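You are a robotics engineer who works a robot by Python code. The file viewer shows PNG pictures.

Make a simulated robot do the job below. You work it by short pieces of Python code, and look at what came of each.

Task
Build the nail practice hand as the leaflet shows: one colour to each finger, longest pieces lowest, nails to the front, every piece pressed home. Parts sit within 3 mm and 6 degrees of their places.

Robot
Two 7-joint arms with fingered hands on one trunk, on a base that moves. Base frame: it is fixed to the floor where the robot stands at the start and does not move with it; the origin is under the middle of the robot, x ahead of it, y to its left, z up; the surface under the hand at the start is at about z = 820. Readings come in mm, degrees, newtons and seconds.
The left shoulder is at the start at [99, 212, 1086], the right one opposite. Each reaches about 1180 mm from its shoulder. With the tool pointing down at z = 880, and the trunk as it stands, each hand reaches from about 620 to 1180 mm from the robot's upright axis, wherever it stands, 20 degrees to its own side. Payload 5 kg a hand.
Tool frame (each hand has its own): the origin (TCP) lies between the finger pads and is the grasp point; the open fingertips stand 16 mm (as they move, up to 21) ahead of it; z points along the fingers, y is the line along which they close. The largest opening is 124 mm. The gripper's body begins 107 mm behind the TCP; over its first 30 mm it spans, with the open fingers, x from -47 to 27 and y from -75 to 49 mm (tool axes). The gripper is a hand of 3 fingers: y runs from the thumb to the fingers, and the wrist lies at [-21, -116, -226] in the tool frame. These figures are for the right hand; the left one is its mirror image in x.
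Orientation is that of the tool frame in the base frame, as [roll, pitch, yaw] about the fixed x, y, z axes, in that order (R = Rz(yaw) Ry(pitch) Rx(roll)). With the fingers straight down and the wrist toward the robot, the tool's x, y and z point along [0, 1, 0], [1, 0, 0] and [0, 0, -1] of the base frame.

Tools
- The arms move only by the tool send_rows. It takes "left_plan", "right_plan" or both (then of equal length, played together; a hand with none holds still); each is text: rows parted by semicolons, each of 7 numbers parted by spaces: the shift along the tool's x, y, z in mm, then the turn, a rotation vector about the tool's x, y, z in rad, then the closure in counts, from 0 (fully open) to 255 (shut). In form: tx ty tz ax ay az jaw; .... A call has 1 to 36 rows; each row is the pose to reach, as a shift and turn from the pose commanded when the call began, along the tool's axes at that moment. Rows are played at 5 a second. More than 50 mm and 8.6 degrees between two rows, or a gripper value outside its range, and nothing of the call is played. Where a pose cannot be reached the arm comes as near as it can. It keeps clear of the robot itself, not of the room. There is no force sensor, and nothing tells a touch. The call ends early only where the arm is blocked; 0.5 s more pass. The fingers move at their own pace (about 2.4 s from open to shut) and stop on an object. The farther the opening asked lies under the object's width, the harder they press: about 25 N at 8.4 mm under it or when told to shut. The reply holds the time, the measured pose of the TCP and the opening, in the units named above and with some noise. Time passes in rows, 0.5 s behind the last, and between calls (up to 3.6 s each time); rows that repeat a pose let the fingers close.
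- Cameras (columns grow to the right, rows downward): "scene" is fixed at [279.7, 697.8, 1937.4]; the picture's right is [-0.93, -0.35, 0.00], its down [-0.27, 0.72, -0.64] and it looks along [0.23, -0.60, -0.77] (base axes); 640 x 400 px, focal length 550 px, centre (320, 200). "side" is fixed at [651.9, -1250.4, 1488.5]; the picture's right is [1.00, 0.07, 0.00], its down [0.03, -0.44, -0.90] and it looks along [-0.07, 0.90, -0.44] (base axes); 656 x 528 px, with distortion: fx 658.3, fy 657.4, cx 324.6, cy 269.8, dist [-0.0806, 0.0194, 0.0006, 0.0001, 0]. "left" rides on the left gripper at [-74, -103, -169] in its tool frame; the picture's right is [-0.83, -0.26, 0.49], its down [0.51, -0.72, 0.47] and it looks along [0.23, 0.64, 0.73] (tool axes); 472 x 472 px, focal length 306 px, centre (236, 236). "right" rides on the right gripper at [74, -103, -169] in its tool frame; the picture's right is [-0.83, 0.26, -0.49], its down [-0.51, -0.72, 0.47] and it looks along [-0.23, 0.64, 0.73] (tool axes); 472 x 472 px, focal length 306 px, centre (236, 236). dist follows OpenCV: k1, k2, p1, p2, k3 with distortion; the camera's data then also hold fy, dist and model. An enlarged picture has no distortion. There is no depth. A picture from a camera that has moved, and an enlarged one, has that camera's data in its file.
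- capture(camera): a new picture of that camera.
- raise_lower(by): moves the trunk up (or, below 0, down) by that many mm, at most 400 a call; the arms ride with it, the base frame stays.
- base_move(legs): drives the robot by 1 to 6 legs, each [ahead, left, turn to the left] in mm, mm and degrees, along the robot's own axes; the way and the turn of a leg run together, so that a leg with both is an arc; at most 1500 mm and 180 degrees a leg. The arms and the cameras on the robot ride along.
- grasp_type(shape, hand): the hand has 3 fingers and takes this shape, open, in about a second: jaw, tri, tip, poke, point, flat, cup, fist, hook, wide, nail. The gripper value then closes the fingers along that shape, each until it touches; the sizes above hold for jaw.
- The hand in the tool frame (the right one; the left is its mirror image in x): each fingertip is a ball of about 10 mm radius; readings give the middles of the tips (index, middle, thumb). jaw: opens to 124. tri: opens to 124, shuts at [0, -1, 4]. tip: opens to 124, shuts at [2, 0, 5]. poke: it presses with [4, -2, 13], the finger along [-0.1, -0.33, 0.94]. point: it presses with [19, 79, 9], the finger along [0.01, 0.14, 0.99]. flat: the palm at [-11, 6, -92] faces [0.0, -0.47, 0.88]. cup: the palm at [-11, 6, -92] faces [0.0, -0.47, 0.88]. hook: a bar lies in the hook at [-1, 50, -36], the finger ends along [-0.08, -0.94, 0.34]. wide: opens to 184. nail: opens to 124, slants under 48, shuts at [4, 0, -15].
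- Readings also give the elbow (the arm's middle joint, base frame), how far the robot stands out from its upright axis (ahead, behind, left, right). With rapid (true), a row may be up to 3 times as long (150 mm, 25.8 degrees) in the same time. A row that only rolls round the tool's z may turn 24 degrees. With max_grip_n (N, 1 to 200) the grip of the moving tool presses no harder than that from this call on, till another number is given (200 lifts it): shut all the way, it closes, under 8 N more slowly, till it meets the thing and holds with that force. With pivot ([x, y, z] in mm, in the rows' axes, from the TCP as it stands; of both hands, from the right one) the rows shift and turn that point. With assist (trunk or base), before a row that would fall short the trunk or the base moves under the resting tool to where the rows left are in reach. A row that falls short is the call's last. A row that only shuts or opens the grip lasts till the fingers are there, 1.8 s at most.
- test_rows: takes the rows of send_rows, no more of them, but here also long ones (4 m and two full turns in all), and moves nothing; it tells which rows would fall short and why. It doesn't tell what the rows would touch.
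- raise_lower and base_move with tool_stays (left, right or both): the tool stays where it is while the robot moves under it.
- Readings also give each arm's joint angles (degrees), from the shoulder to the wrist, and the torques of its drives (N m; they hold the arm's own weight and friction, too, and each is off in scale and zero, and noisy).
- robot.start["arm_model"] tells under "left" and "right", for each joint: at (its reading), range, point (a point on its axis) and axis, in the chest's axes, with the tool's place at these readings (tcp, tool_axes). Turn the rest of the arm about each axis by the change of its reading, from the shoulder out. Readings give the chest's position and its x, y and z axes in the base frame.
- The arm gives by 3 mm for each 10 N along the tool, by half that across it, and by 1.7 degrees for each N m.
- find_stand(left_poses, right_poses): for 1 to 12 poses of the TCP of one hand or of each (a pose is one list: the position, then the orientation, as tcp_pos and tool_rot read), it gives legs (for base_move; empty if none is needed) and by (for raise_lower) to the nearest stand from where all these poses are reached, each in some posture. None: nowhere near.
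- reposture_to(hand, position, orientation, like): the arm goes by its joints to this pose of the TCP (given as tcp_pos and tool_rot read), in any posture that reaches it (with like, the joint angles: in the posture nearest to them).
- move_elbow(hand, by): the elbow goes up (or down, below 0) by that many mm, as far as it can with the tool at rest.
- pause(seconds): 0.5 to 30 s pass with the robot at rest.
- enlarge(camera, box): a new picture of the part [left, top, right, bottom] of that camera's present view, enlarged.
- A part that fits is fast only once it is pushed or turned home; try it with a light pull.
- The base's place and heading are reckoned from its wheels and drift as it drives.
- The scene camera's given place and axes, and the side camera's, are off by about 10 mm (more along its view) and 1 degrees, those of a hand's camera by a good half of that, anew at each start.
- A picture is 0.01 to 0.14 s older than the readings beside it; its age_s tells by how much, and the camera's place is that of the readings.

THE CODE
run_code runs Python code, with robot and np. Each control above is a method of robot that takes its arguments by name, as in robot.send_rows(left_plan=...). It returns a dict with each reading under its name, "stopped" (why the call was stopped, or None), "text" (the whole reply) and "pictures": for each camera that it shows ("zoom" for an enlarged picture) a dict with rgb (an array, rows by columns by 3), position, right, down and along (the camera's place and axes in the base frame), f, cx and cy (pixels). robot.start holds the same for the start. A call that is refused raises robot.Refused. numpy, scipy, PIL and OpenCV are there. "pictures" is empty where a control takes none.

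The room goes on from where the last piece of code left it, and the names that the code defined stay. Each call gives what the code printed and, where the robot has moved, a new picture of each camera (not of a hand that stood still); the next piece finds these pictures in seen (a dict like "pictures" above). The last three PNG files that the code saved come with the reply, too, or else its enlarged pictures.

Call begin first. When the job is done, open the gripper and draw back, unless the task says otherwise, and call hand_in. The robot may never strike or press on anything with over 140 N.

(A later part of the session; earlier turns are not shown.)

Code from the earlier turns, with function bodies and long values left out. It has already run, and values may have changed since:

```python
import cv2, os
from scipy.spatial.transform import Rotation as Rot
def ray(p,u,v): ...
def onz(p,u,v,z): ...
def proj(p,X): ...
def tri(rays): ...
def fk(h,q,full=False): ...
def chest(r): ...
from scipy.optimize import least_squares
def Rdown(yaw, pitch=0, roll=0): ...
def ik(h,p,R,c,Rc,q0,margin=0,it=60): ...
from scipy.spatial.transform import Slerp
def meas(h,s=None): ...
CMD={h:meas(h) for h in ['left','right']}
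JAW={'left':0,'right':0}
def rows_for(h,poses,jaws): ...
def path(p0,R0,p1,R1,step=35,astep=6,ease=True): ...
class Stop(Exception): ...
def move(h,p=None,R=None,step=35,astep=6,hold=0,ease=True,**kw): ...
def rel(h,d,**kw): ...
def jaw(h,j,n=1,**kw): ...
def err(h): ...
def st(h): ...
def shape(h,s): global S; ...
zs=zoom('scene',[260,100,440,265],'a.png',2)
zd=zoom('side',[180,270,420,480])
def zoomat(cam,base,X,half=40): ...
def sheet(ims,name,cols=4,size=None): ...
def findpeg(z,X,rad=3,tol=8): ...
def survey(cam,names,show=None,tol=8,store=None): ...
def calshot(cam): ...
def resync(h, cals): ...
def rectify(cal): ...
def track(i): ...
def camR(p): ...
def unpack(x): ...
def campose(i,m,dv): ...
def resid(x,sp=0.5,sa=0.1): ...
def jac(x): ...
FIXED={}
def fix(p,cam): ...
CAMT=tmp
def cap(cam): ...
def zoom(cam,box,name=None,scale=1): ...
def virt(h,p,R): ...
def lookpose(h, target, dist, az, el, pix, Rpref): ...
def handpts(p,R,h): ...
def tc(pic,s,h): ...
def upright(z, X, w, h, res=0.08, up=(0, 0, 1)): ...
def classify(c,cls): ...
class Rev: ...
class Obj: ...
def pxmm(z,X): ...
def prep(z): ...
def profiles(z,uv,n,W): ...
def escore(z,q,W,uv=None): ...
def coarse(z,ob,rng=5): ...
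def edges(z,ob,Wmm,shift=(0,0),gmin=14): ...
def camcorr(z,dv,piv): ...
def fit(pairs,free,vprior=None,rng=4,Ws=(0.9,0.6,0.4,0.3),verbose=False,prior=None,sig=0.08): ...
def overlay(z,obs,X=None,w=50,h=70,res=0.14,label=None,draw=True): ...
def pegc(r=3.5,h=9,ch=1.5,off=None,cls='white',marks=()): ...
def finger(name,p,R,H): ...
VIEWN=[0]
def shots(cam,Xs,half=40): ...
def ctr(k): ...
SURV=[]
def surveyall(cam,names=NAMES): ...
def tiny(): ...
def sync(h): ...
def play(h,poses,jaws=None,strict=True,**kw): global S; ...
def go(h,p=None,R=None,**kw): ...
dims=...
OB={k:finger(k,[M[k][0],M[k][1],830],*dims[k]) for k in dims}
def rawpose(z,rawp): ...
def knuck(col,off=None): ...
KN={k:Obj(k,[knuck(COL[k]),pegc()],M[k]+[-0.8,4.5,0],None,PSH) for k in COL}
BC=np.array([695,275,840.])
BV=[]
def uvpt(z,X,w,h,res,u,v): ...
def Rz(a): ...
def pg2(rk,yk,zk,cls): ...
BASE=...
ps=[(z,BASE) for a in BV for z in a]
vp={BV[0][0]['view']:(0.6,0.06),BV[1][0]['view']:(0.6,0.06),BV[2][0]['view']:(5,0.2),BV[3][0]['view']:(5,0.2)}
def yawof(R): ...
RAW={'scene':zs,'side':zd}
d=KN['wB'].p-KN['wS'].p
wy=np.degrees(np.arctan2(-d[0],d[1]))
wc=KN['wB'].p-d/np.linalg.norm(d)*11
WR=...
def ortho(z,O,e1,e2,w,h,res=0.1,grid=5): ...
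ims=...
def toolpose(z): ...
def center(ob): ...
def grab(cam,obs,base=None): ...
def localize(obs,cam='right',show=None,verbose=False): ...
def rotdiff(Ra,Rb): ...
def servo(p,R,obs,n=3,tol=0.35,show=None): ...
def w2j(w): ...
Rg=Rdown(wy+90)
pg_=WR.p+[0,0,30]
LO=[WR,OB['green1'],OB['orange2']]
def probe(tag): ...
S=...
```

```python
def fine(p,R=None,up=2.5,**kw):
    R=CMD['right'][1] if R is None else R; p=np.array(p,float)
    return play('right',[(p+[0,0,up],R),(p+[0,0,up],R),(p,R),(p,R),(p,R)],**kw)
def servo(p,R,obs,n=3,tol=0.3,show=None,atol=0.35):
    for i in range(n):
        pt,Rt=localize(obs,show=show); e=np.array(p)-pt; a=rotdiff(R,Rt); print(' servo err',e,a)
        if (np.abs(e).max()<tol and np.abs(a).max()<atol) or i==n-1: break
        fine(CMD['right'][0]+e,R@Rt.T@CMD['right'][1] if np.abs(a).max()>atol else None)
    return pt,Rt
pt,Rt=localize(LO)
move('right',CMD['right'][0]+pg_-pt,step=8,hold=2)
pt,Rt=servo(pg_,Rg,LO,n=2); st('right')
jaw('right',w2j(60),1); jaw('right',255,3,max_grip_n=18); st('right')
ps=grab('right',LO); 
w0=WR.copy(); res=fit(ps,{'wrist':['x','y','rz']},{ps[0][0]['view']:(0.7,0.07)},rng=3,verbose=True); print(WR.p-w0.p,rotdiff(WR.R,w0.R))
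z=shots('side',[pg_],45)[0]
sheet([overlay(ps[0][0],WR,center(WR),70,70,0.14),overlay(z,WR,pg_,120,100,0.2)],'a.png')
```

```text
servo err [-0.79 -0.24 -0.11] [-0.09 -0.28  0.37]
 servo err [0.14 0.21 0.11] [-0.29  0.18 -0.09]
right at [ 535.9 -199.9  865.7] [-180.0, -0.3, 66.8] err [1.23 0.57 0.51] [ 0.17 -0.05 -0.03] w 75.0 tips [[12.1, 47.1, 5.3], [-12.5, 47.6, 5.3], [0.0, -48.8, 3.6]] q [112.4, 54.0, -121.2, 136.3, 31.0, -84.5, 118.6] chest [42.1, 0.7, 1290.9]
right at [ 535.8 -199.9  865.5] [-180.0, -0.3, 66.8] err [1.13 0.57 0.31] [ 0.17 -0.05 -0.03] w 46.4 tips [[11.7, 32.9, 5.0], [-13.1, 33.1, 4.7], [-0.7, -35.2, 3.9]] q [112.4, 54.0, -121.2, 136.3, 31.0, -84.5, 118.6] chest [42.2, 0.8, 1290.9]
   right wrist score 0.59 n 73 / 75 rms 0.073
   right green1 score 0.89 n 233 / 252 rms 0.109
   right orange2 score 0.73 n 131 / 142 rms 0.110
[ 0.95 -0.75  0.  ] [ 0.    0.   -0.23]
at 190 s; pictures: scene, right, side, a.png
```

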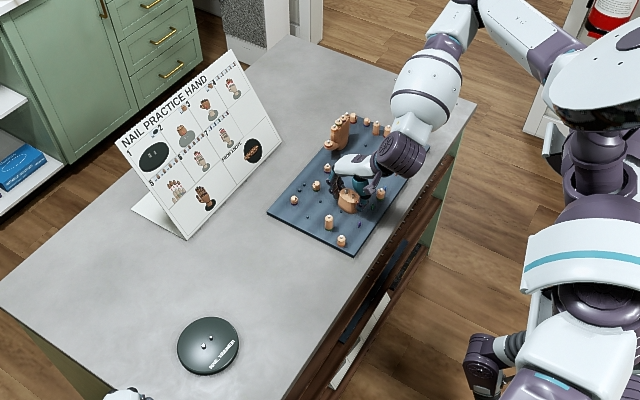

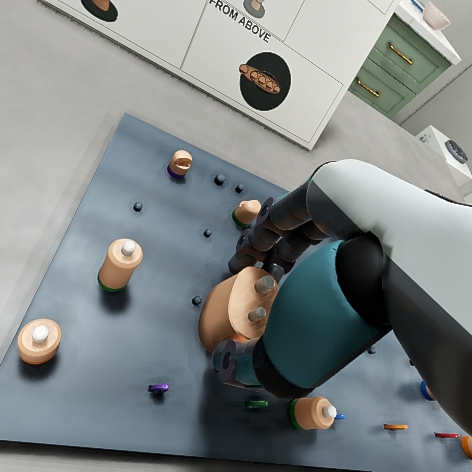

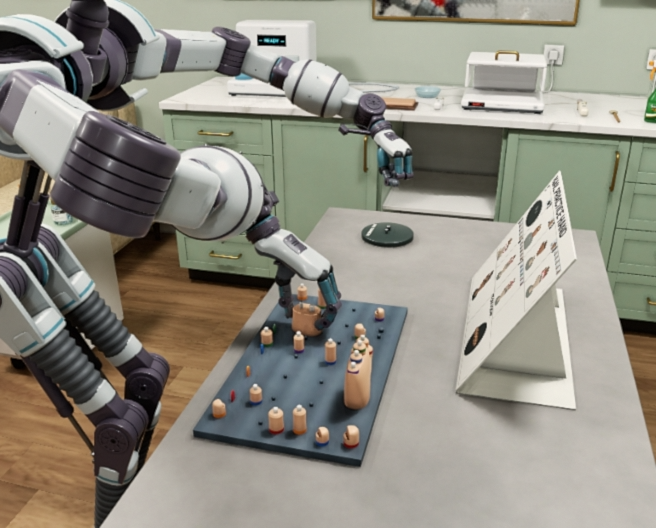

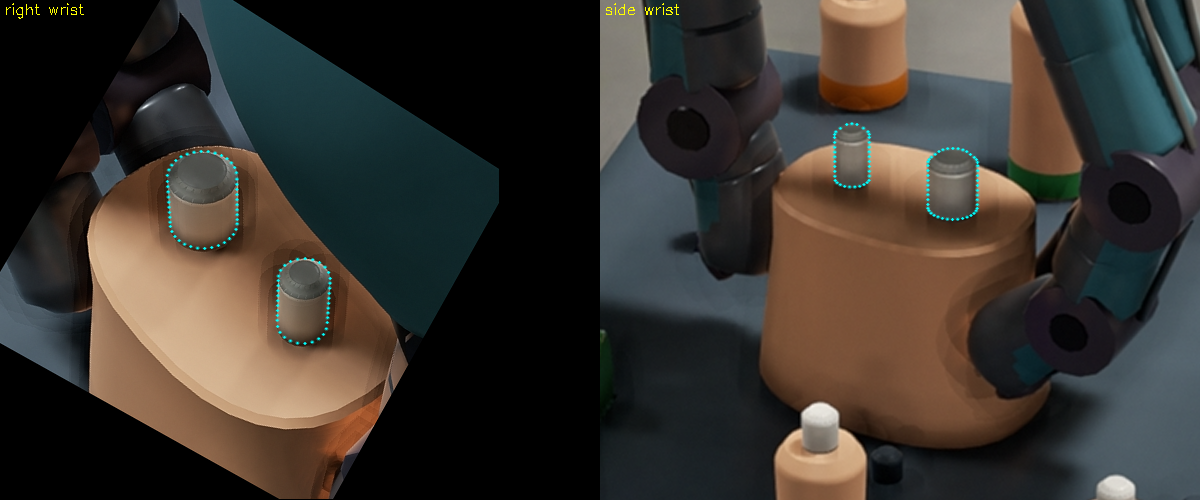

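```python
def inhand(ob,z):
    p,R=toolpose(z); return R.T@(ob.p-p),R.T@ob.R
def place_from_hand(ob,z,H_):
    p,R=toolpose(z); ob.p=p+R@H_[0]; ob.R=R@H_[1]
H0=inhand(WR,ps[0][0]); print(H0[0])
rel('right',[0,0,12],step=2,ease=False,hold=1); st('right')
rel('right',[0,0,50],step=12,hold=2); st('right')
b=cap('right'); place_from_hand(WR,b,H0)
ps=grab('right',LO,b)+grab('side',[WR,OB['green1'],OB['orange2'],OB['purple1']])
res=fit(ps,{'wrist':['x','y','z','rx','ry','rz']},{ps[0][0]['view']:(0.7,0.07),ps[-1][0]['view']:(0.5,0.01)},rng=4,verbose=True)
H1=inhand(WR,ps[0][0]); print(H1[0],rotdiff(WR.R,w0.R),res['sd'])
sheet([overlay(z,ob,center(ob)-[0,0,15],70,90,0.16) for z,ob in ps if ob is WR],'a.png')
```

```text
[-0.23  1.19 29.73]
right at [ 535.4 -201.1  877.3] [179.9, -0.3, 66.8] err [ 0.73 -0.63  0.11] [ 0.13 -0.15 -0.03] w 46.4 tips [[11.7, 32.9, 5.0], [-13.1, 33.1, 4.7], [-0.7, -35.2, 3.9]] q [113.2, 54.5, -120.3, 137.1, 32.3, -85.1, 117.8] chest [42.2, 0.8, 1290.9]
right at [ 534.1 -201.5  926.8] [-180.0, -0.3, 66.8] err [-0.57 -1.03 -0.39] [ 0.17 -0.05 -0.03] w 46.4 tips [[11.7, 32.9, 5.0], [-13.1, 33.1, 4.7], [-0.7, -35.2, 3.9]] q [120.0, 56.0, -118.9, 140.3, 39.0, -86.7, 115.9] chest [43.7, 0.1, 1288.2]
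   right wrist score 0.68 n 87 / 88 rms 0.080
   right green1 score 0.90 n 231 / 248 rms 0.103
   right orange2 score 0.70 n 122 / 134 rms 0.111
   side wrist score 0.92 n 104 / 108 rms 0.087
   side green1 score 0.37 n 38 / 67 rms 0.185
   side orange2 score 0.00 n 0 / 0 rms 9.000
   side purple1 score 0.87 n 182 / 211 rms 0.123
[-0.02  0.9  29.55] [ 0.09 -0.06 -0.14] {('wrist', 'x'): np.float64(0.23553462421955912), ('wrist', 'y'): np.float64(0.49489258974777556), ('wrist', 'z'): np.float64(0.07474017364956735), ('wrist', 'rx'): np.float64(0.5677563506436977), ('wrist', 'ry'): np.float64(0.26888051765605725), ('wrist', 'rz'): np.float64(0.1526639277228651)}
at 193 s; pictures: scene, right, side, a.png
```

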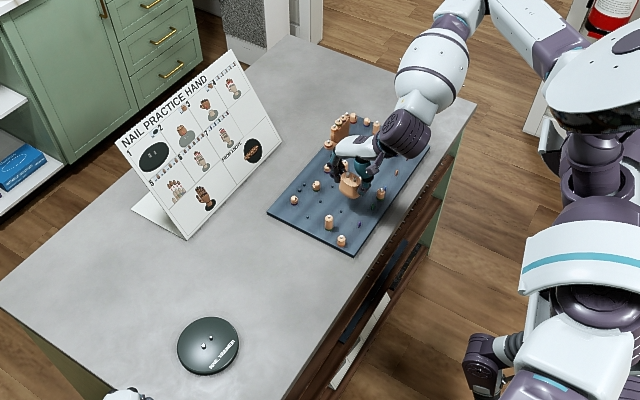

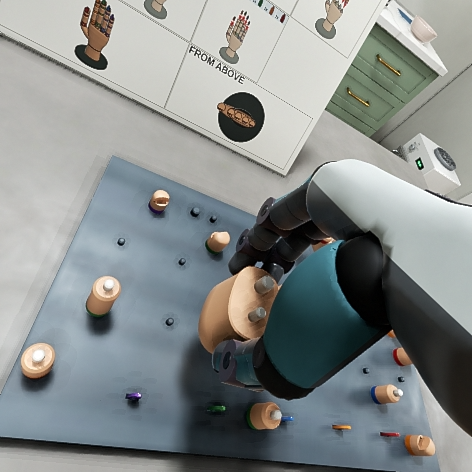

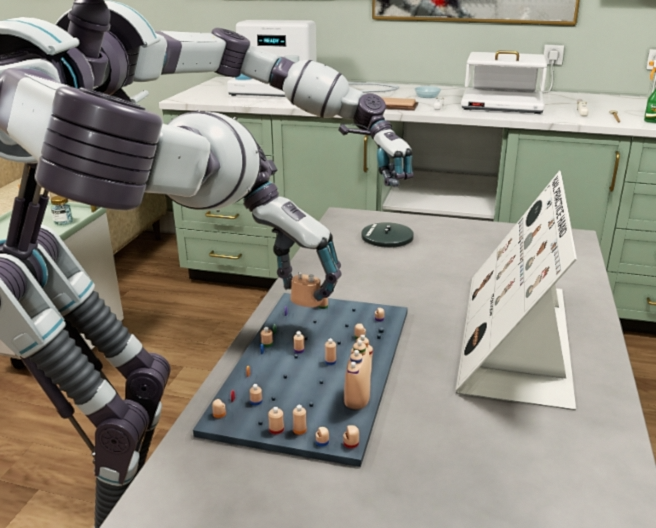

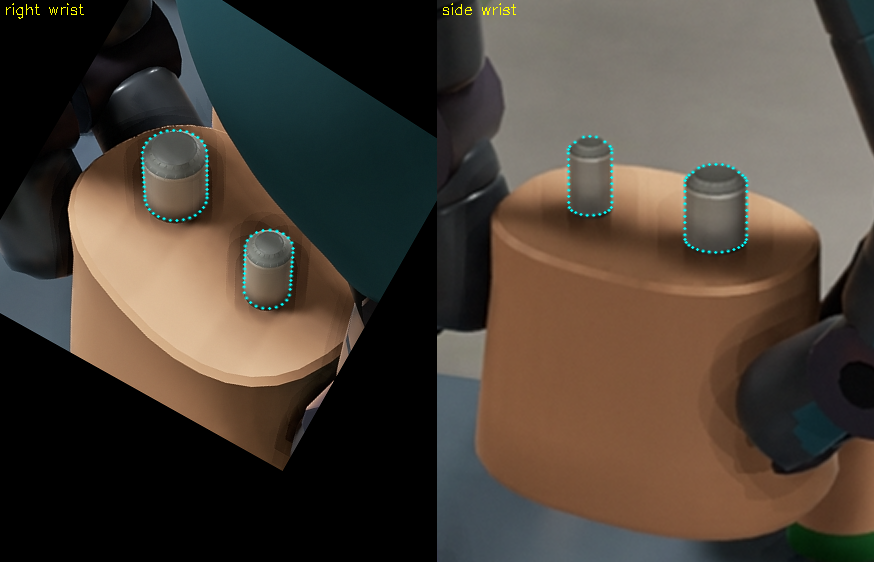

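```python
go('right',[600,-170,1010]); go('right',[680,100,1100],Rdown(20)); go('right',[690,250,1150],Rdown(60),hold=2); st('right')
def traypeg(name,p,r): return Obj(name,[pegc(cls='any')],p,None,dict(rp=r,hp=5,ch=1.2,sz=15))
TP=[traypeg('tb',w0.p+w0.R@[0,11,0],4.3),traypeg('ts',w0.p+w0.R@[0,-12,0],2.9)]
ps=grab('side',TP+[OB['purple1'],OB['green1']]); ps+=grab('scene',TP+[OB['purple1'],OB['green1']])
res=fit(ps,{t.name:['x','y','rp','hp'] for t in TP},{ps[0][0]['view']:(0.5,0.01),ps[-1][0]['view']:(0.5,0.01)},rng=2,verbose=True)
for t in TP: print(w0.R.T@(t.p-w0.p),t.sh)
sheet([overlay(z,TP,w0.p,50,40,0.1) for z,ob in ps if ob is TP[0]],'a.png')
X=np.array([690,250,1120.])
p,R=lookpose('left',X,330,105,-25,(360,150),Rdown(-60,-55,0)); print(p,Rot.from_matrix(R).as_euler('xyz',degrees=True)); print(handpts(p,R,'left'))
c,Rc=chest(S); print(ik('left',p,R,c,Rc,S['left_joint angles'],3))
def test(h,p,R):
    ps=path(*CMD[h],np.array(p,float),R,50,8); t=robot.test_rows(**{h+'_plan':rows_for(h,ps[-36:],[JAW[h]]*36)}); return t['text']
print(test('left',p,R))
```

```text
right at [ 689.8  250.7 1150. ] [180.0, 0.1, 150.2] err [-0.18  0.62  0.  ] [-0.04 -0.08  0.18] w 46.3 tips [[11.7, 32.9, 5.0], [-13.1, 33.1, 4.7], [-0.7, -35.2, 3.9]] q [125.7, 13.1, -93.9, 91.7, 88.7, -53.7, 22.3] chest [43.6, -0.4, 1287.9]
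   side tb score 0.06 n 0 / 0 rms 9.000
   side ts score 0.07 n 0 / 0 rms 9.000
   side purple1 score 0.91 n 189 / 211 rms 0.110
   side green1 score 0.86 n 193 / 229 rms 0.139
   scene tb score 0.06 n 0 / 0 rms 9.000
   scene ts score 0.06 n 0 / 0 rms 9.000
   scene purple1 score 0.91 n 132 / 208 rms 0.183
   scene green1 score 0.90 n 193 / 246 rms 0.159
[-0. 11.  0.] {'rp': np.float64(4.3), 'hp': np.float64(5.0), 'ch': 1.2, 'sz': 15}
[ -0. -12.   0.] {'rp': np.float64(2.9), 'hp': np.float64(5.0), 'ch': 1.2, 'sz': 15}
[ 763.49  404.22 1030.48] [108.04   3.13  27.39]
[[ 769.83  391.44 1025.84]
 [ 750.29  421.79  964.02]
 [ 776.69  386.65 1096.94]
 [ 664.78  635.55  989.07]
 [ 607.08  540.09  988.98]
 [ 721.26  489.42 1061.39]]
(array([ 48.21,  49.  , -14.78,  70.54, 160.35, -67.85, -93.44]), 0)
every row is in reach
left fingertips at the last pose, as now bent (base frame): [[726.0, 461.0, 1047.0], [744.0, 472.0, 1043.0], [733.0, 406.0, 1058.0]]
at 200 s; pictures: scene, right, side, a.png
```

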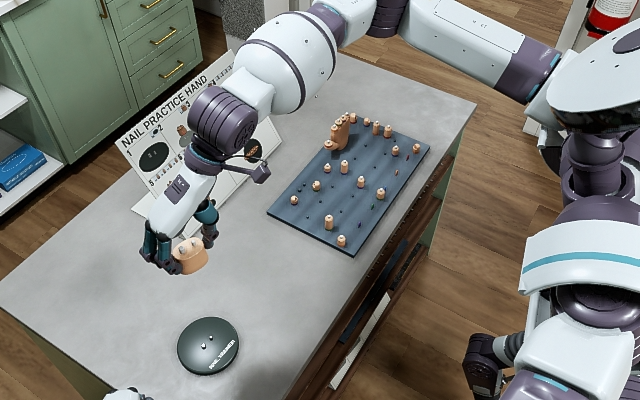

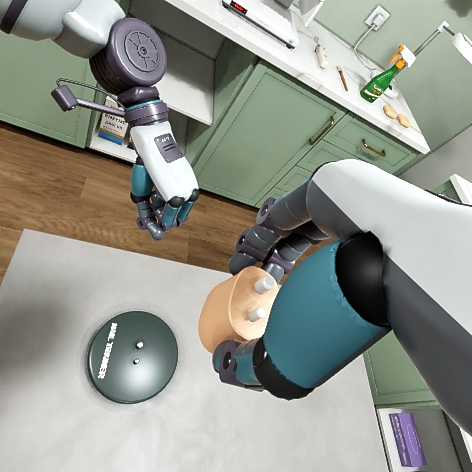

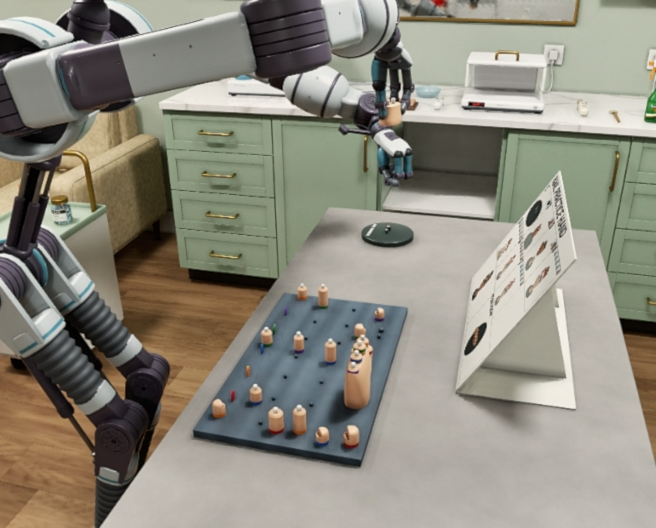

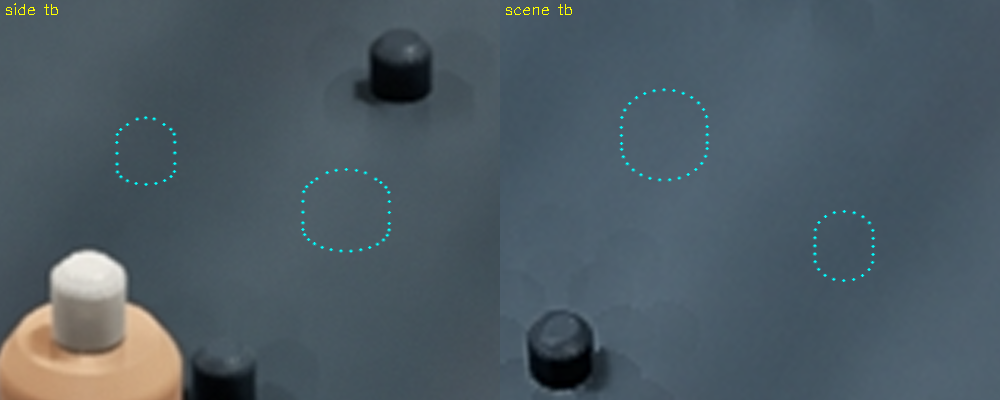

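```python
go('left',CMD['left'][0]+[10,0,100]); go('left',p,R,hold=3); st('left'); LBELOW=(p.copy(),R.copy())
b=cap('right'); place_from_hand(WR,b,H1)
zl=shots('left',[WR.p+[0,0,15]],45)[0]
sheet([overlay(zl,WR,WR.p+[0,0,15],80,80,0.1),ortho(zl,WR.p,-WR.R[:,1],WR.R[:,0],80,60,0.1)],'a.png')
```

```text
left at [ 763.1  403.5 1030. ] [108.2, 3.0, 27.3] err [-0.34 -0.63 -0.42] [ 0.18 -0.04 -0.08] w 0.0 tips [[-7.5, -6.0, -69.4], [14.4, -8.9, -70.0], [-26.7, 20.1, -23.4]] q [48.7, 50.4, -17.7, 70.3, 163.0, -67.4, -95.3] chest [41.8, 1.0, 1290.3]
at 205 s; pictures: scene, left, side, a.png
```

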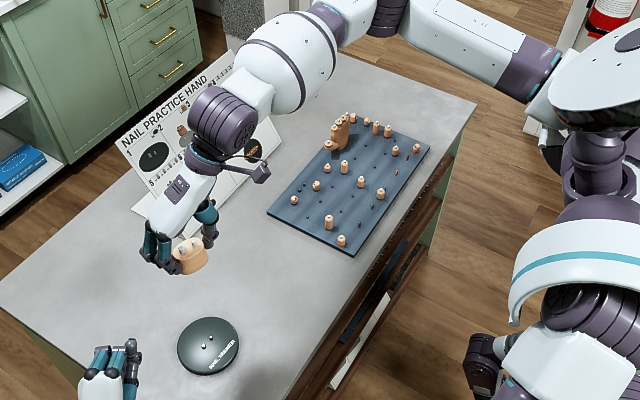

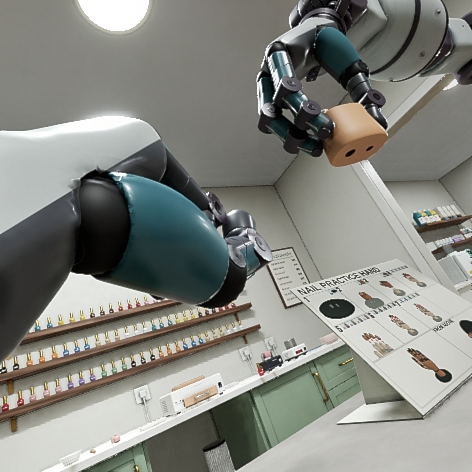

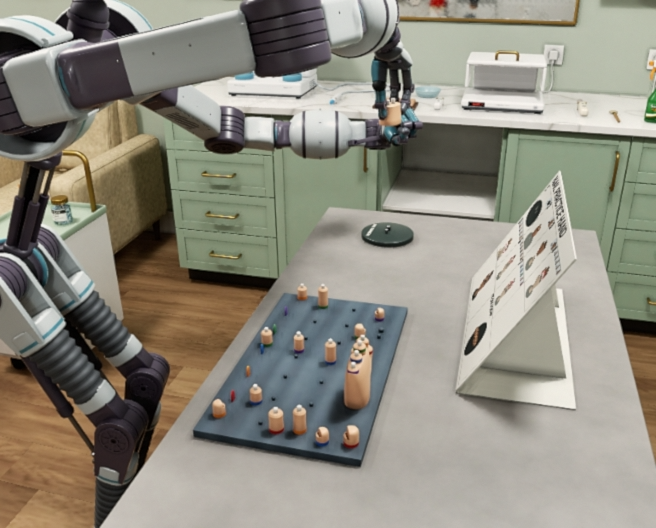

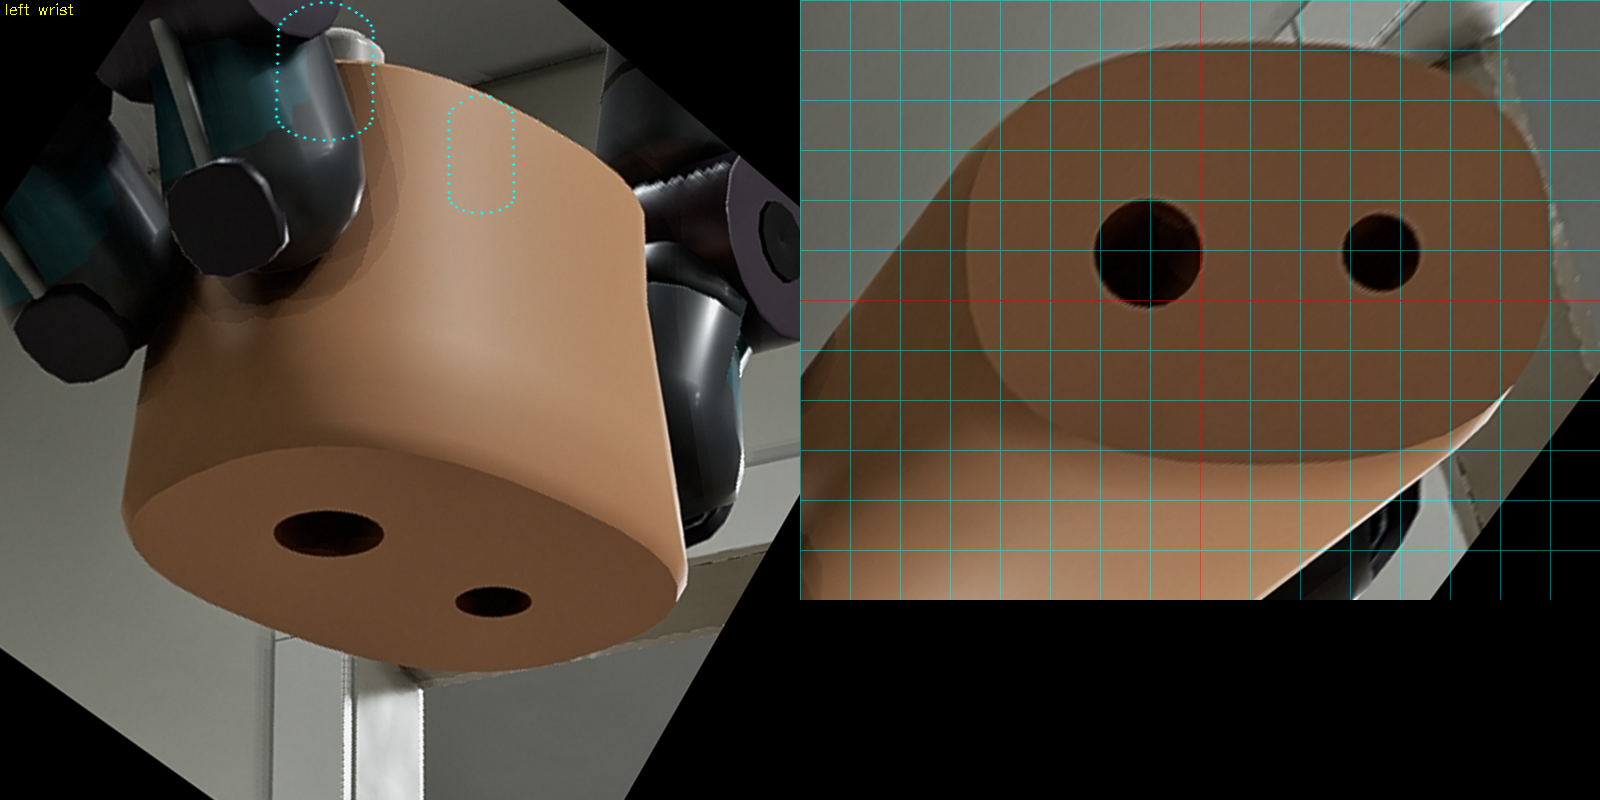

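```python
LOBS=lookpose('left',BC+[0,0,20],340,125,24,(360,150),Rdown(-45,-10,0)); print(handpts(*LOBS,'left'))
go('left',LOBS[0]+[0,30,100],LOBS[1]); go('left',*LOBS,hold=2); st('left')
def tool_for(pw,Rw,H_):
    R=Rw@H_[1].T; return np.array(pw)-R@H_[0],R
pT_,RT_=tool_for(BASE.p+[0,0,22],BASE.R,H1)
go('right',pT_+[0,0,100],RT_); go('right',pT_,RT_,step=20,hold=3); st('right')
VPR={'right':(0.8,0.08),'left':(1.2,0.1),'side':(1.0,0.01),'scene':(1.0,0.01)}
def measure(ob,H_,static,cams=('right','left','side'),free=('x','y','z','rx','ry','rz'),show='a.png',verbose=False,rng=4,prior=None,box=(70,90,0.2),X=None,sfree=None):
    b=cap('right'); ps=grab('right',static,b)
    # first put the right camera in the map, so that the held part's guess is good
    if ps: fit(ps,{},{b['view']:VPR['right']},rng=rng); rawpose(b,ps[0][0])
    place_from_hand(ob,b,H_)
    q=grab('right',[ob],b)
    for z,_ in q: rawpose(z,b)
    ps+=q
    for cam in cams:
        if cam!='right': ps+=grab(cam,[ob]+static)
    vp={z['view']:VPR[z['cam']] for z,_ in ps}
    fr={ob.name:list(free)}; fr.update(sfree or {})
    res=fit(ps,fr,vp,rng=rng,verbose=verbose,prior={ob.name:prior or dict(x=3,y=3,z=3,rx=3,ry=3,rz=3)})
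    print('  n',' '.join('%s:%s %d/%d'%(z['cam'][:2],o_.name,res['info'][i]['n'],res['info'][i]['nall']) for i,(z,o_) in enumerate(ps)))
    print('  sd',np.array([res['sd'][ob.name,k] for k in free]))
    zr=q[0][0] if q else ps[0][0]
    if show:
        ims=[]
        for cam in cams:
            zz=[z for z,o_ in ps if z['cam']==cam and o_ is ob] or [z for z,o_ in ps if z['cam']==cam]
            if zz: ims.append(overlay(zz[0],[ob]+static,center(ob) if X is None else X,*box))
        sheet(ims,show)
    return toolpose(zr),inhand(ob,zr)
WR.sh['c']=(0,0,28); WR.sh['sz']=45
(pt,Rt),H2=measure(WR,H1,[BASE],cams=('right','left','side','scene'),X=BASE.p+[0,0,40],box=(80,100,0.2))
print(H2[0],H1[0],rotdiff(H2[1],H1[1])); print('offset in base axes',BASE.R.T@(WR.p-BASE.p),rotdiff(WR.R,BASE.R))
```

```text
[[ 688.77  469.94  874.12]
 [ 635.41  515.97  861.52]
 [ 733.79  431.61  914.49]
 [ 553.95  617.56 1053.03]
 [ 516.74  523.31 1006.39]
 [ 656.77  499.46  980.56]]
left at [684.3 472.3 888.4] [157.7, 0.9, 49.1] err [-0.26 -1.31  0.35] [-0.16  0.06  0.01] w 0.0 tips [[-7.5, -6.0, -69.4], [14.4, -8.9, -70.0], [-26.7, 20.1, -23.4]] q [32.4, 71.4, -19.9, 94.1, 118.9, -36.8, -57.9] chest [41.4, 0.4, 1292.9]
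right at [692.5 272.1 886. ] [179.9, -0.1, 165.9] err [ 0.   -0.3  -1.12] [-0.06 -0.16 -0.14] w 46.0 tips [[11.7, 32.9, 5.0], [-12.1, 32.9, 5.2], [1.1, -34.8, 4.3]] q [105.1, 8.8, -100.1, 81.4, 85.6, -40.6, -2.9] chest [41.5, -0.3, 1290.0]
  n ri:base 224/238 ri:wrist 87/120 le:wrist 67/74 le:base 254/302 si:wrist 11/40 si:base 240/315 sc:wrist 88/115 sc:base 167/208
  sd [0.36 0.19 0.07 0.22 0.43 0.14]
[ 0.08  1.33 30.23] [-0.02  0.9  29.55] [0.11 0.35 0.01]
offset in base axes [-0.35 -0.42 20.55] [-0.1   0.23 -0.12]
at 213 s; pictures: scene, right, left, side, a.png
```

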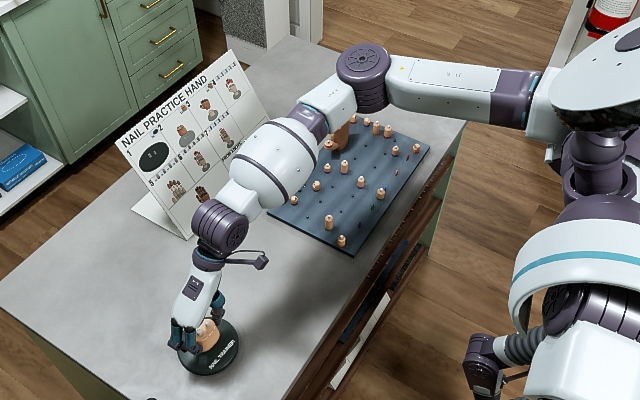

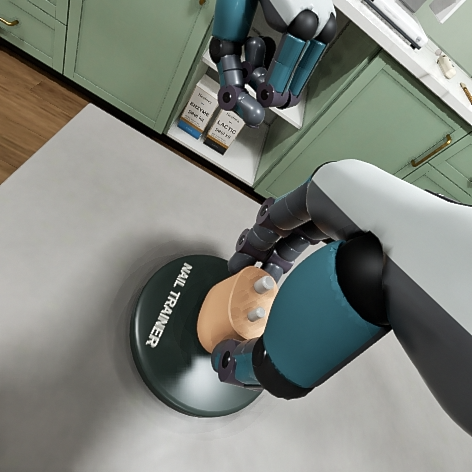

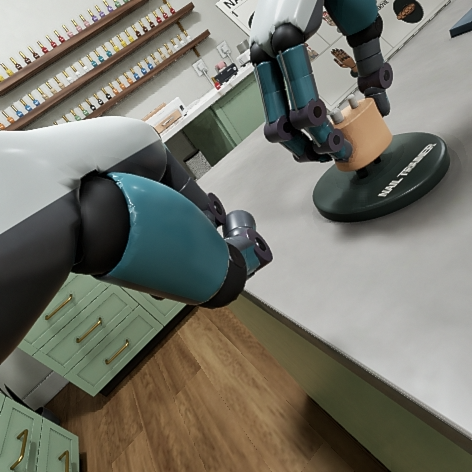

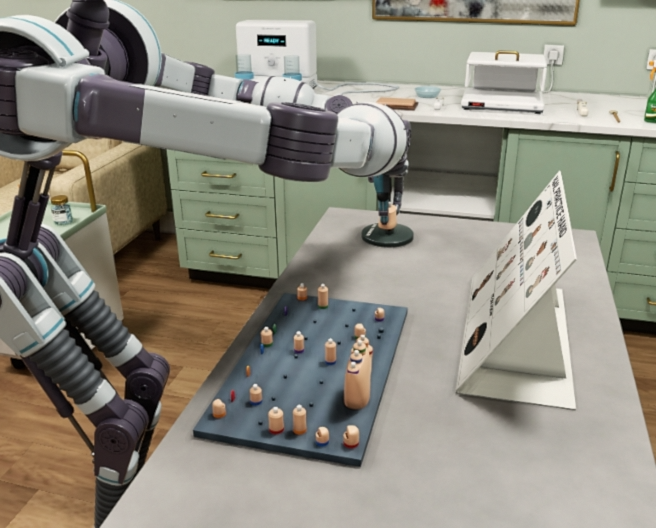

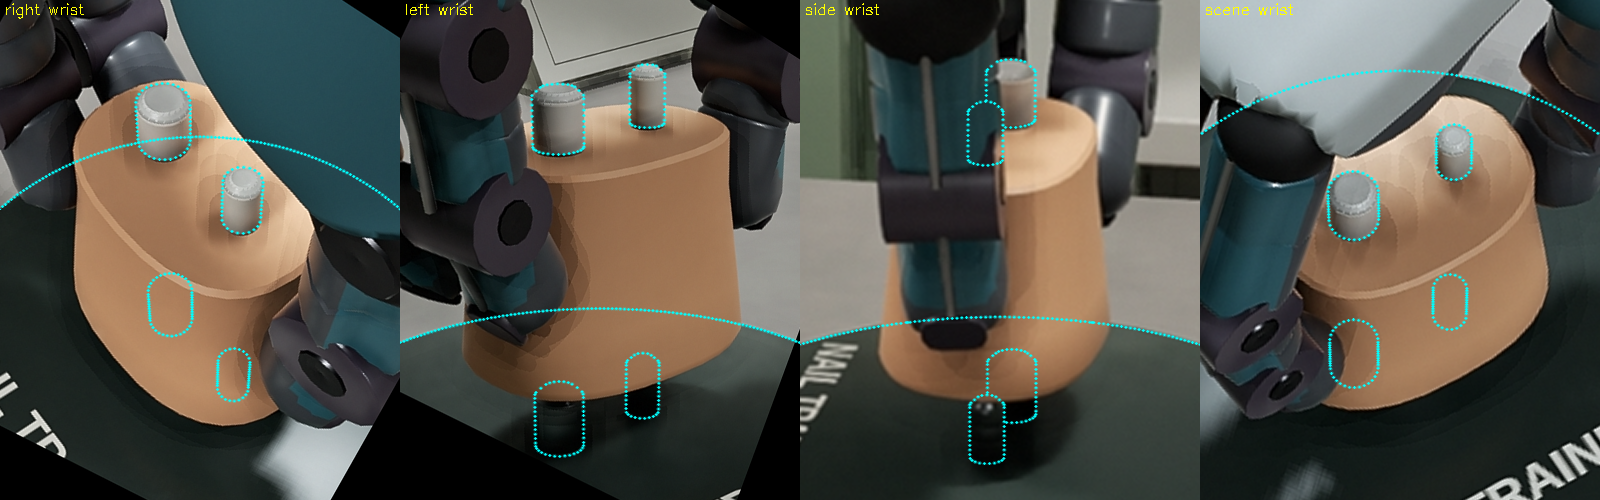

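```python
def report(ob,seat,Rs,pt):
    print('  part-seat',Rs.T@(ob.p-seat),'rot',rotdiff(ob.R,Rs),'tool true-cmd',pt-CMD['right'][0],'reading-cmd',err('right')[0],'w',S['right_grip_width'])
report(WR,BASE.p,BASE.R,pt)
d=BASE.p+[0,0,14]-WR.p; rel('right',d,step=3,ease=False,hold=1)
rel('right',[0,0,-8],step=2,ease=False,hold=2)
(pt,Rt),H2=measure(WR,H2,[BASE],cams=('right','left','scene'),X=BASE.p+[0,0,30],box=(80,100,0.2),show=None); report(WR,BASE.p,BASE.R,pt); print(H2[0])
rel('right',[0,0,-4],step=2,ease=False,hold=2)
(pt,Rt),H2=measure(WR,H2,[BASE],cams=('right','left','scene'),X=BASE.p+[0,0,30],box=(80,100,0.2)); report(WR,BASE.p,BASE.R,pt); print(H2[0])
```

```text
part-seat [-0.35 -0.42 20.55] rot [-0.1   0.23 -0.12] tool true-cmd [-0.51 -0.67 -0.62] reading-cmd [ 0.   -0.3  -1.12] w 46.0
  n ri:base 215/224 ri:wrist 87/120 le:wrist 59/73 le:base 213/256 sc:wrist 80/115 sc:base 143/186
  sd [0.39 0.2  0.09 0.23 0.46 0.15]
  part-seat [-0.33 -0.23  6.26] rot [-0.    0.62  0.14] tool true-cmd [-0.78 -0.93 -0.21] reading-cmd [-0.74 -0.22 -2.08] w 45.3
[ 0.2   1.41 30.39]
  n ri:base 209/235 ri:wrist 87/121 le:wrist 67/75 le:base 204/239 sc:wrist 88/113 sc:base 122/171
  sd [0.38 0.2  0.09 0.22 0.45 0.15]
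  part-seat [-0.33  0.2   3.49] rot [-0.01  0.38  0.24] tool true-cmd [-0.82 -0.56  1.04] reading-cmd [ 0.86 -0.32  0.22] w 45.3
[ 0.1   1.49 30.4 ]
at 216 s; pictures: scene, right, side, a.png
```

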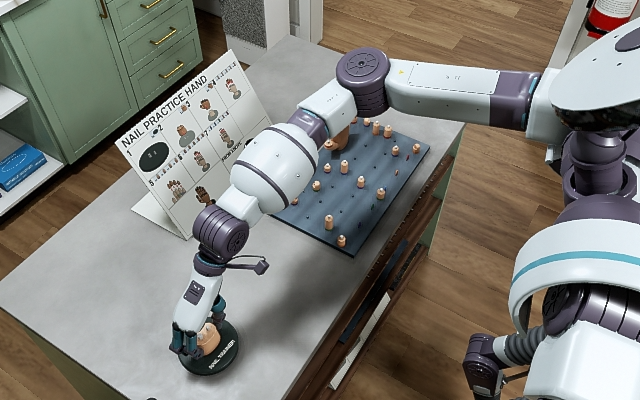

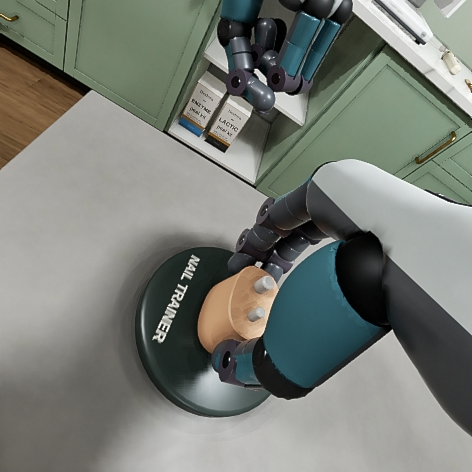

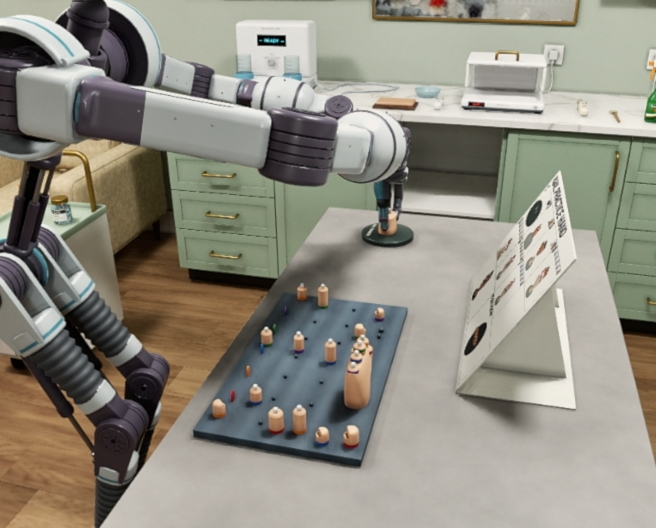

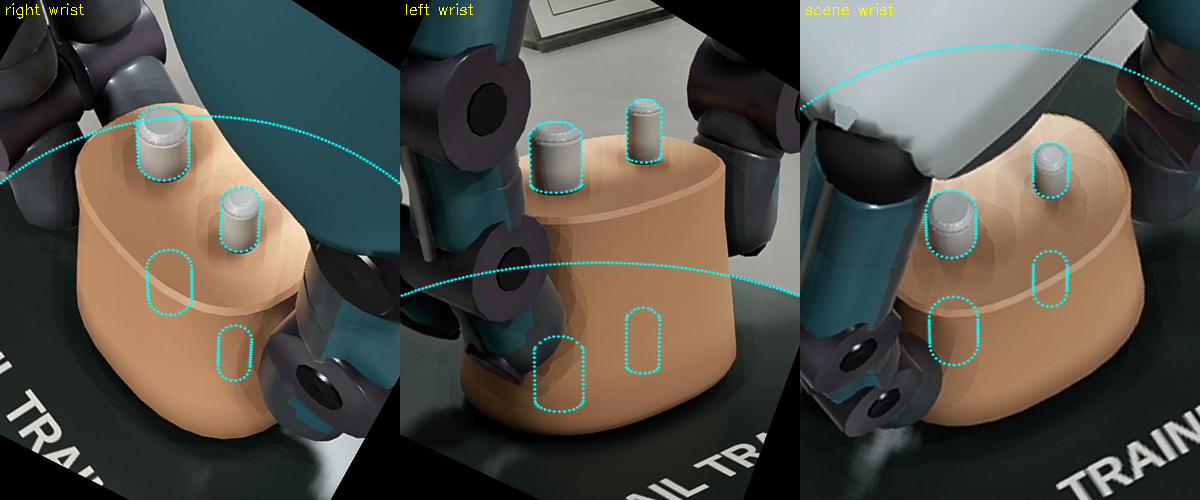

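```python
def quiet(f,*a,**k):
    import io,contextlib
    with contextlib.redirect_stdout(io.StringIO()): return f(*a,**k)
for i in range(4):
    rel('right',[0,0,-2],hold=2,max_grip_n=25)
    (pt,Rt),H2=quiet(measure,WR,H2,[BASE],cams=('right','left','scene'),X=BASE.p+[0,0,30],box=(80,100,0.2)); report(WR,BASE.p,BASE.R,pt); print(H2[0],S['right_joint torques'])
    if (WR.p-BASE.p)[2]<0.5 and (pt-CMD['right'][0])[2]>4: break
```

```text
part-seat [0.22 0.07 1.64] rot [-0.01 -0.28  0.05] tool true-cmd [-0.92 -0.6   0.95] reading-cmd [-0.24 -0.02 -0.48] w 45.6
[-0.53  1.42 30.15] [49.26, -3.28, 21.36, 1.1, 0.46, 1.49, 0.24]
  part-seat [0.23 0.21 1.73] rot [ 0.02 -0.38  0.04] tool true-cmd [-0.96 -0.42  2.83] reading-cmd [-0.24  0.18  1.52] w 45.6
[-0.58  1.39 29.95] [46.73, -2.46, 19.17, 1.02, 0.37, 1.21, 0.18]
  part-seat [0.04 0.22 1.8 ] rot [ 0.04 -0.12  0.05] tool true-cmd [-0.98 -0.43  4.77] reading-cmd [-0.24  0.18  3.32] w 45.6
[-0.41  1.39 29.82] [43.93, -2.64, 17.06, 0.72, 0.26, 0.79, 0.16]
  part-seat [0.24 0.25 1.83] rot [ 0.03 -0.31  0.04] tool true-cmd [-0.88 -0.41  6.57] reading-cmd [-0.24  0.18  5.22] w 46.1
[-0.56  1.38 29.59] [42.26, -1.69, 14.77, 0.49, 0.16, 0.32, 0.07]
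at 219 s; pictures: scene, side, a.png
```

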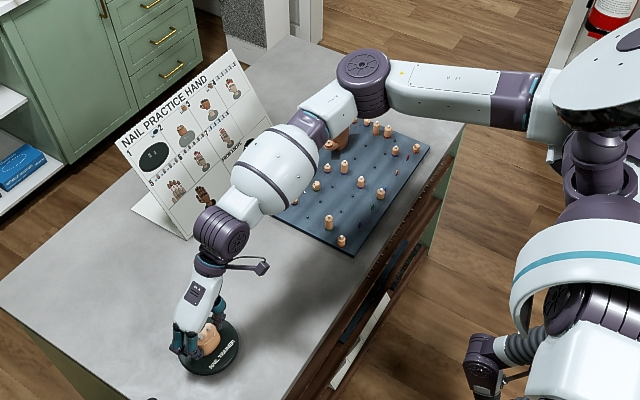

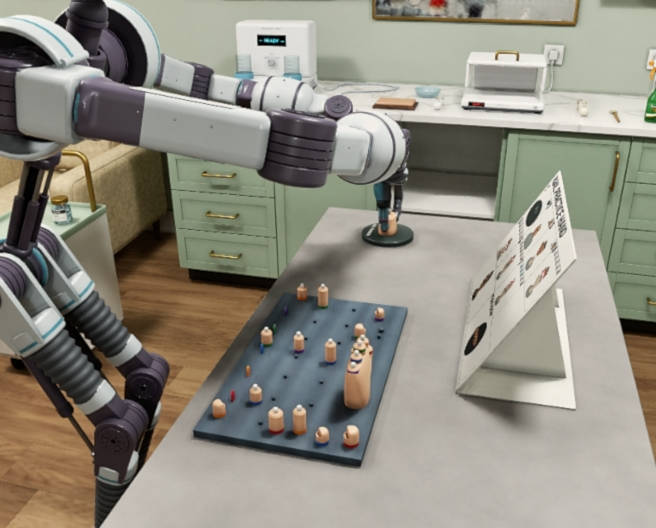

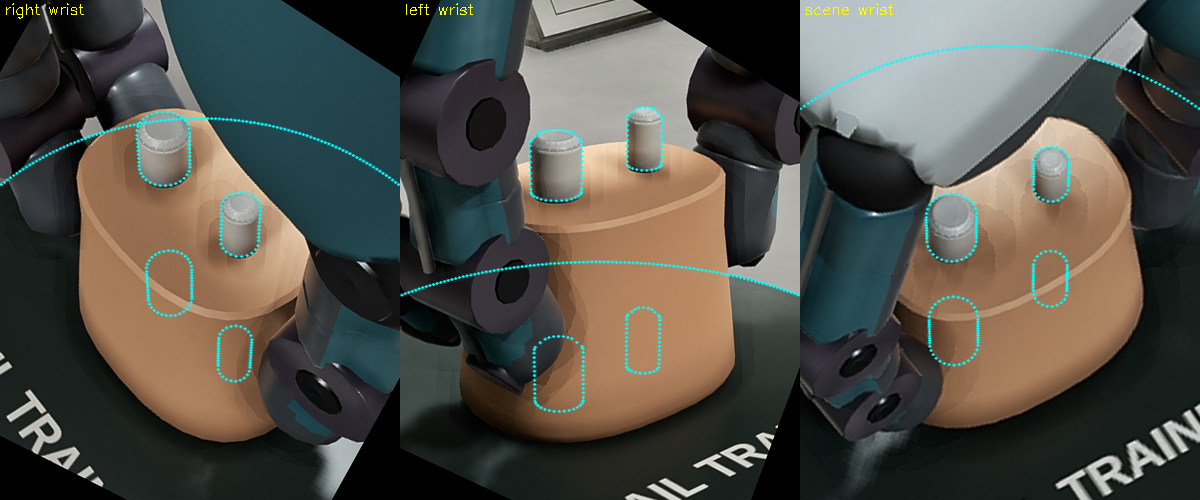

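```python
# height of the base top from its lettering
def textimg(z,h):
    g=ortho(z,BASE.p+BASE.R@[-48,0,h],-BASE.R[:,1],BASE.R[:,0],80,26,0.15,0).astype(np.float32).min(2); return g-cv2.GaussianBlur(g,(0,0),12)
for a,b_ in [(0,1),(0,3),(1,2),(1,3)]:
    hs=np.arange(-1,3.1,0.1); sc_=[]
    for h in hs:
        A_,B_=textimg(BV[a][1],h),textimg(BV[b_][1],h); sc_.append((A_*B_).sum()/np.sqrt((A_**2).sum()*(B_**2).sum()))
    print(a,b_,hs[np.argmax(sc_)].round(2),max(sc_))
p,R=lookpose('left',BASE.p+[0,0,2],360,115,4,(300,430),Rdown(-50,-70,0)); print(p,Rot.from_matrix(R).as_euler('xyz',degrees=True)); print(handpts(p,R,'left'))
print(test('left',p,R))
b=cap('scene'); print([onz(b,u,v,824) for u,v in [(0,280),(100,400),(297,390)]]); b=cap('right'); print([onz(b,u,v,824) for u,v in [(92,90),(0,168),(255,185)]])
tiny()
```

```text
0 1 0.8 0.90064
0 3 1.0 0.8953484
1 2 1.3 0.7211241
1 3 0.4 0.96212935
[631.65 427.42 938.69] [100.44   2.     6.16]
[[ 633.14  412.75  935.98]
 [ 627.9   439.78  869.89]
 [ 635.4   415.07 1007.49]
 [ 623.87  671.27  864.87]
 [ 535.83  603.02  870.64]
 [ 621.73  525.27  956.8 ]]
every row is in reach
left fingertips at the last pose, as now bent (base frame): [[616.0, 495.0, 946.0], [638.0, 499.0, 942.0], [603.0, 443.0, 964.0]]
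[array([1227.15,  304.49,  824.  ]), array([840.76, 456.84, 824.  ]), array([476.31, 292.84, 824.  ])]
[array([533.62, 472.67, 824.  ]), array([508.67, 348.39, 824.  ]), array([723.21, 444.15, 824.  ])]
at 219 s; pictures: scene, side, t.png
```

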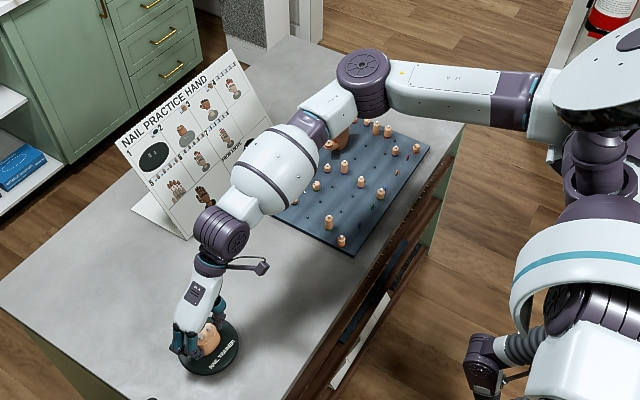

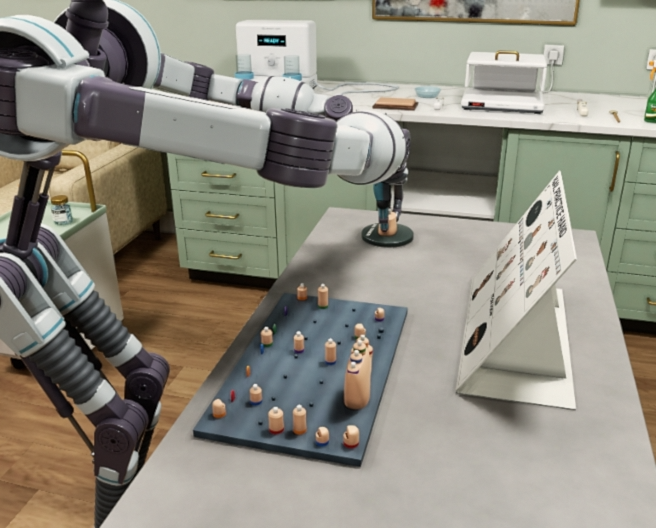

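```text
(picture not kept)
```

```python
rel('right',[0,0,5],step=2.5,ease=False,hold=1)
p,R=lookpose('left',BASE.p+[0,0,2],360,118,2,(300,430),Rdown(-50,-70,0)); print(handpts(p,R,'left')); LLOW=(p,R)
go('left',[660,470,980],Slerp([0,1],Rot.from_matrix([CMD['left'][1],R]))(0.6).as_matrix()); go('left',p+[0,0,30],R); go('left',p,R,hold=3); st('left')
z=shots('left',[BASE.p+[0,0,10]],45)[0]
sheet([overlay(z,[WR,BASE],BASE.p+[0,0,18],100,80,0.08)],'a.png')
```

```text
[[ 622.99  411.66  930.71]
 [ 618.5   436.89  863.86]
 [ 622.84  415.71 1002.18]
 [ 602.83  667.69  853.14]
 [ 518.25  595.12  857.84]
 [ 605.19  523.88  948.45]]
left at [620.1 426.9 933.9] [98.9, 0.3, 9.4] err [-0.5   0.53  0.77] [ 0.03 -0.08  0.29] w 0.0 tips [[-7.5, -6.0, -69.4], [14.4, -8.9, -70.0], [-26.7, 20.1, -23.4]] q [39.0, 34.5, 8.2, 61.7, 148.1, -102.8, -87.3] chest [41.9, -0.2, 1289.9]
at 225 s; pictures: scene, left, side, a.png
```

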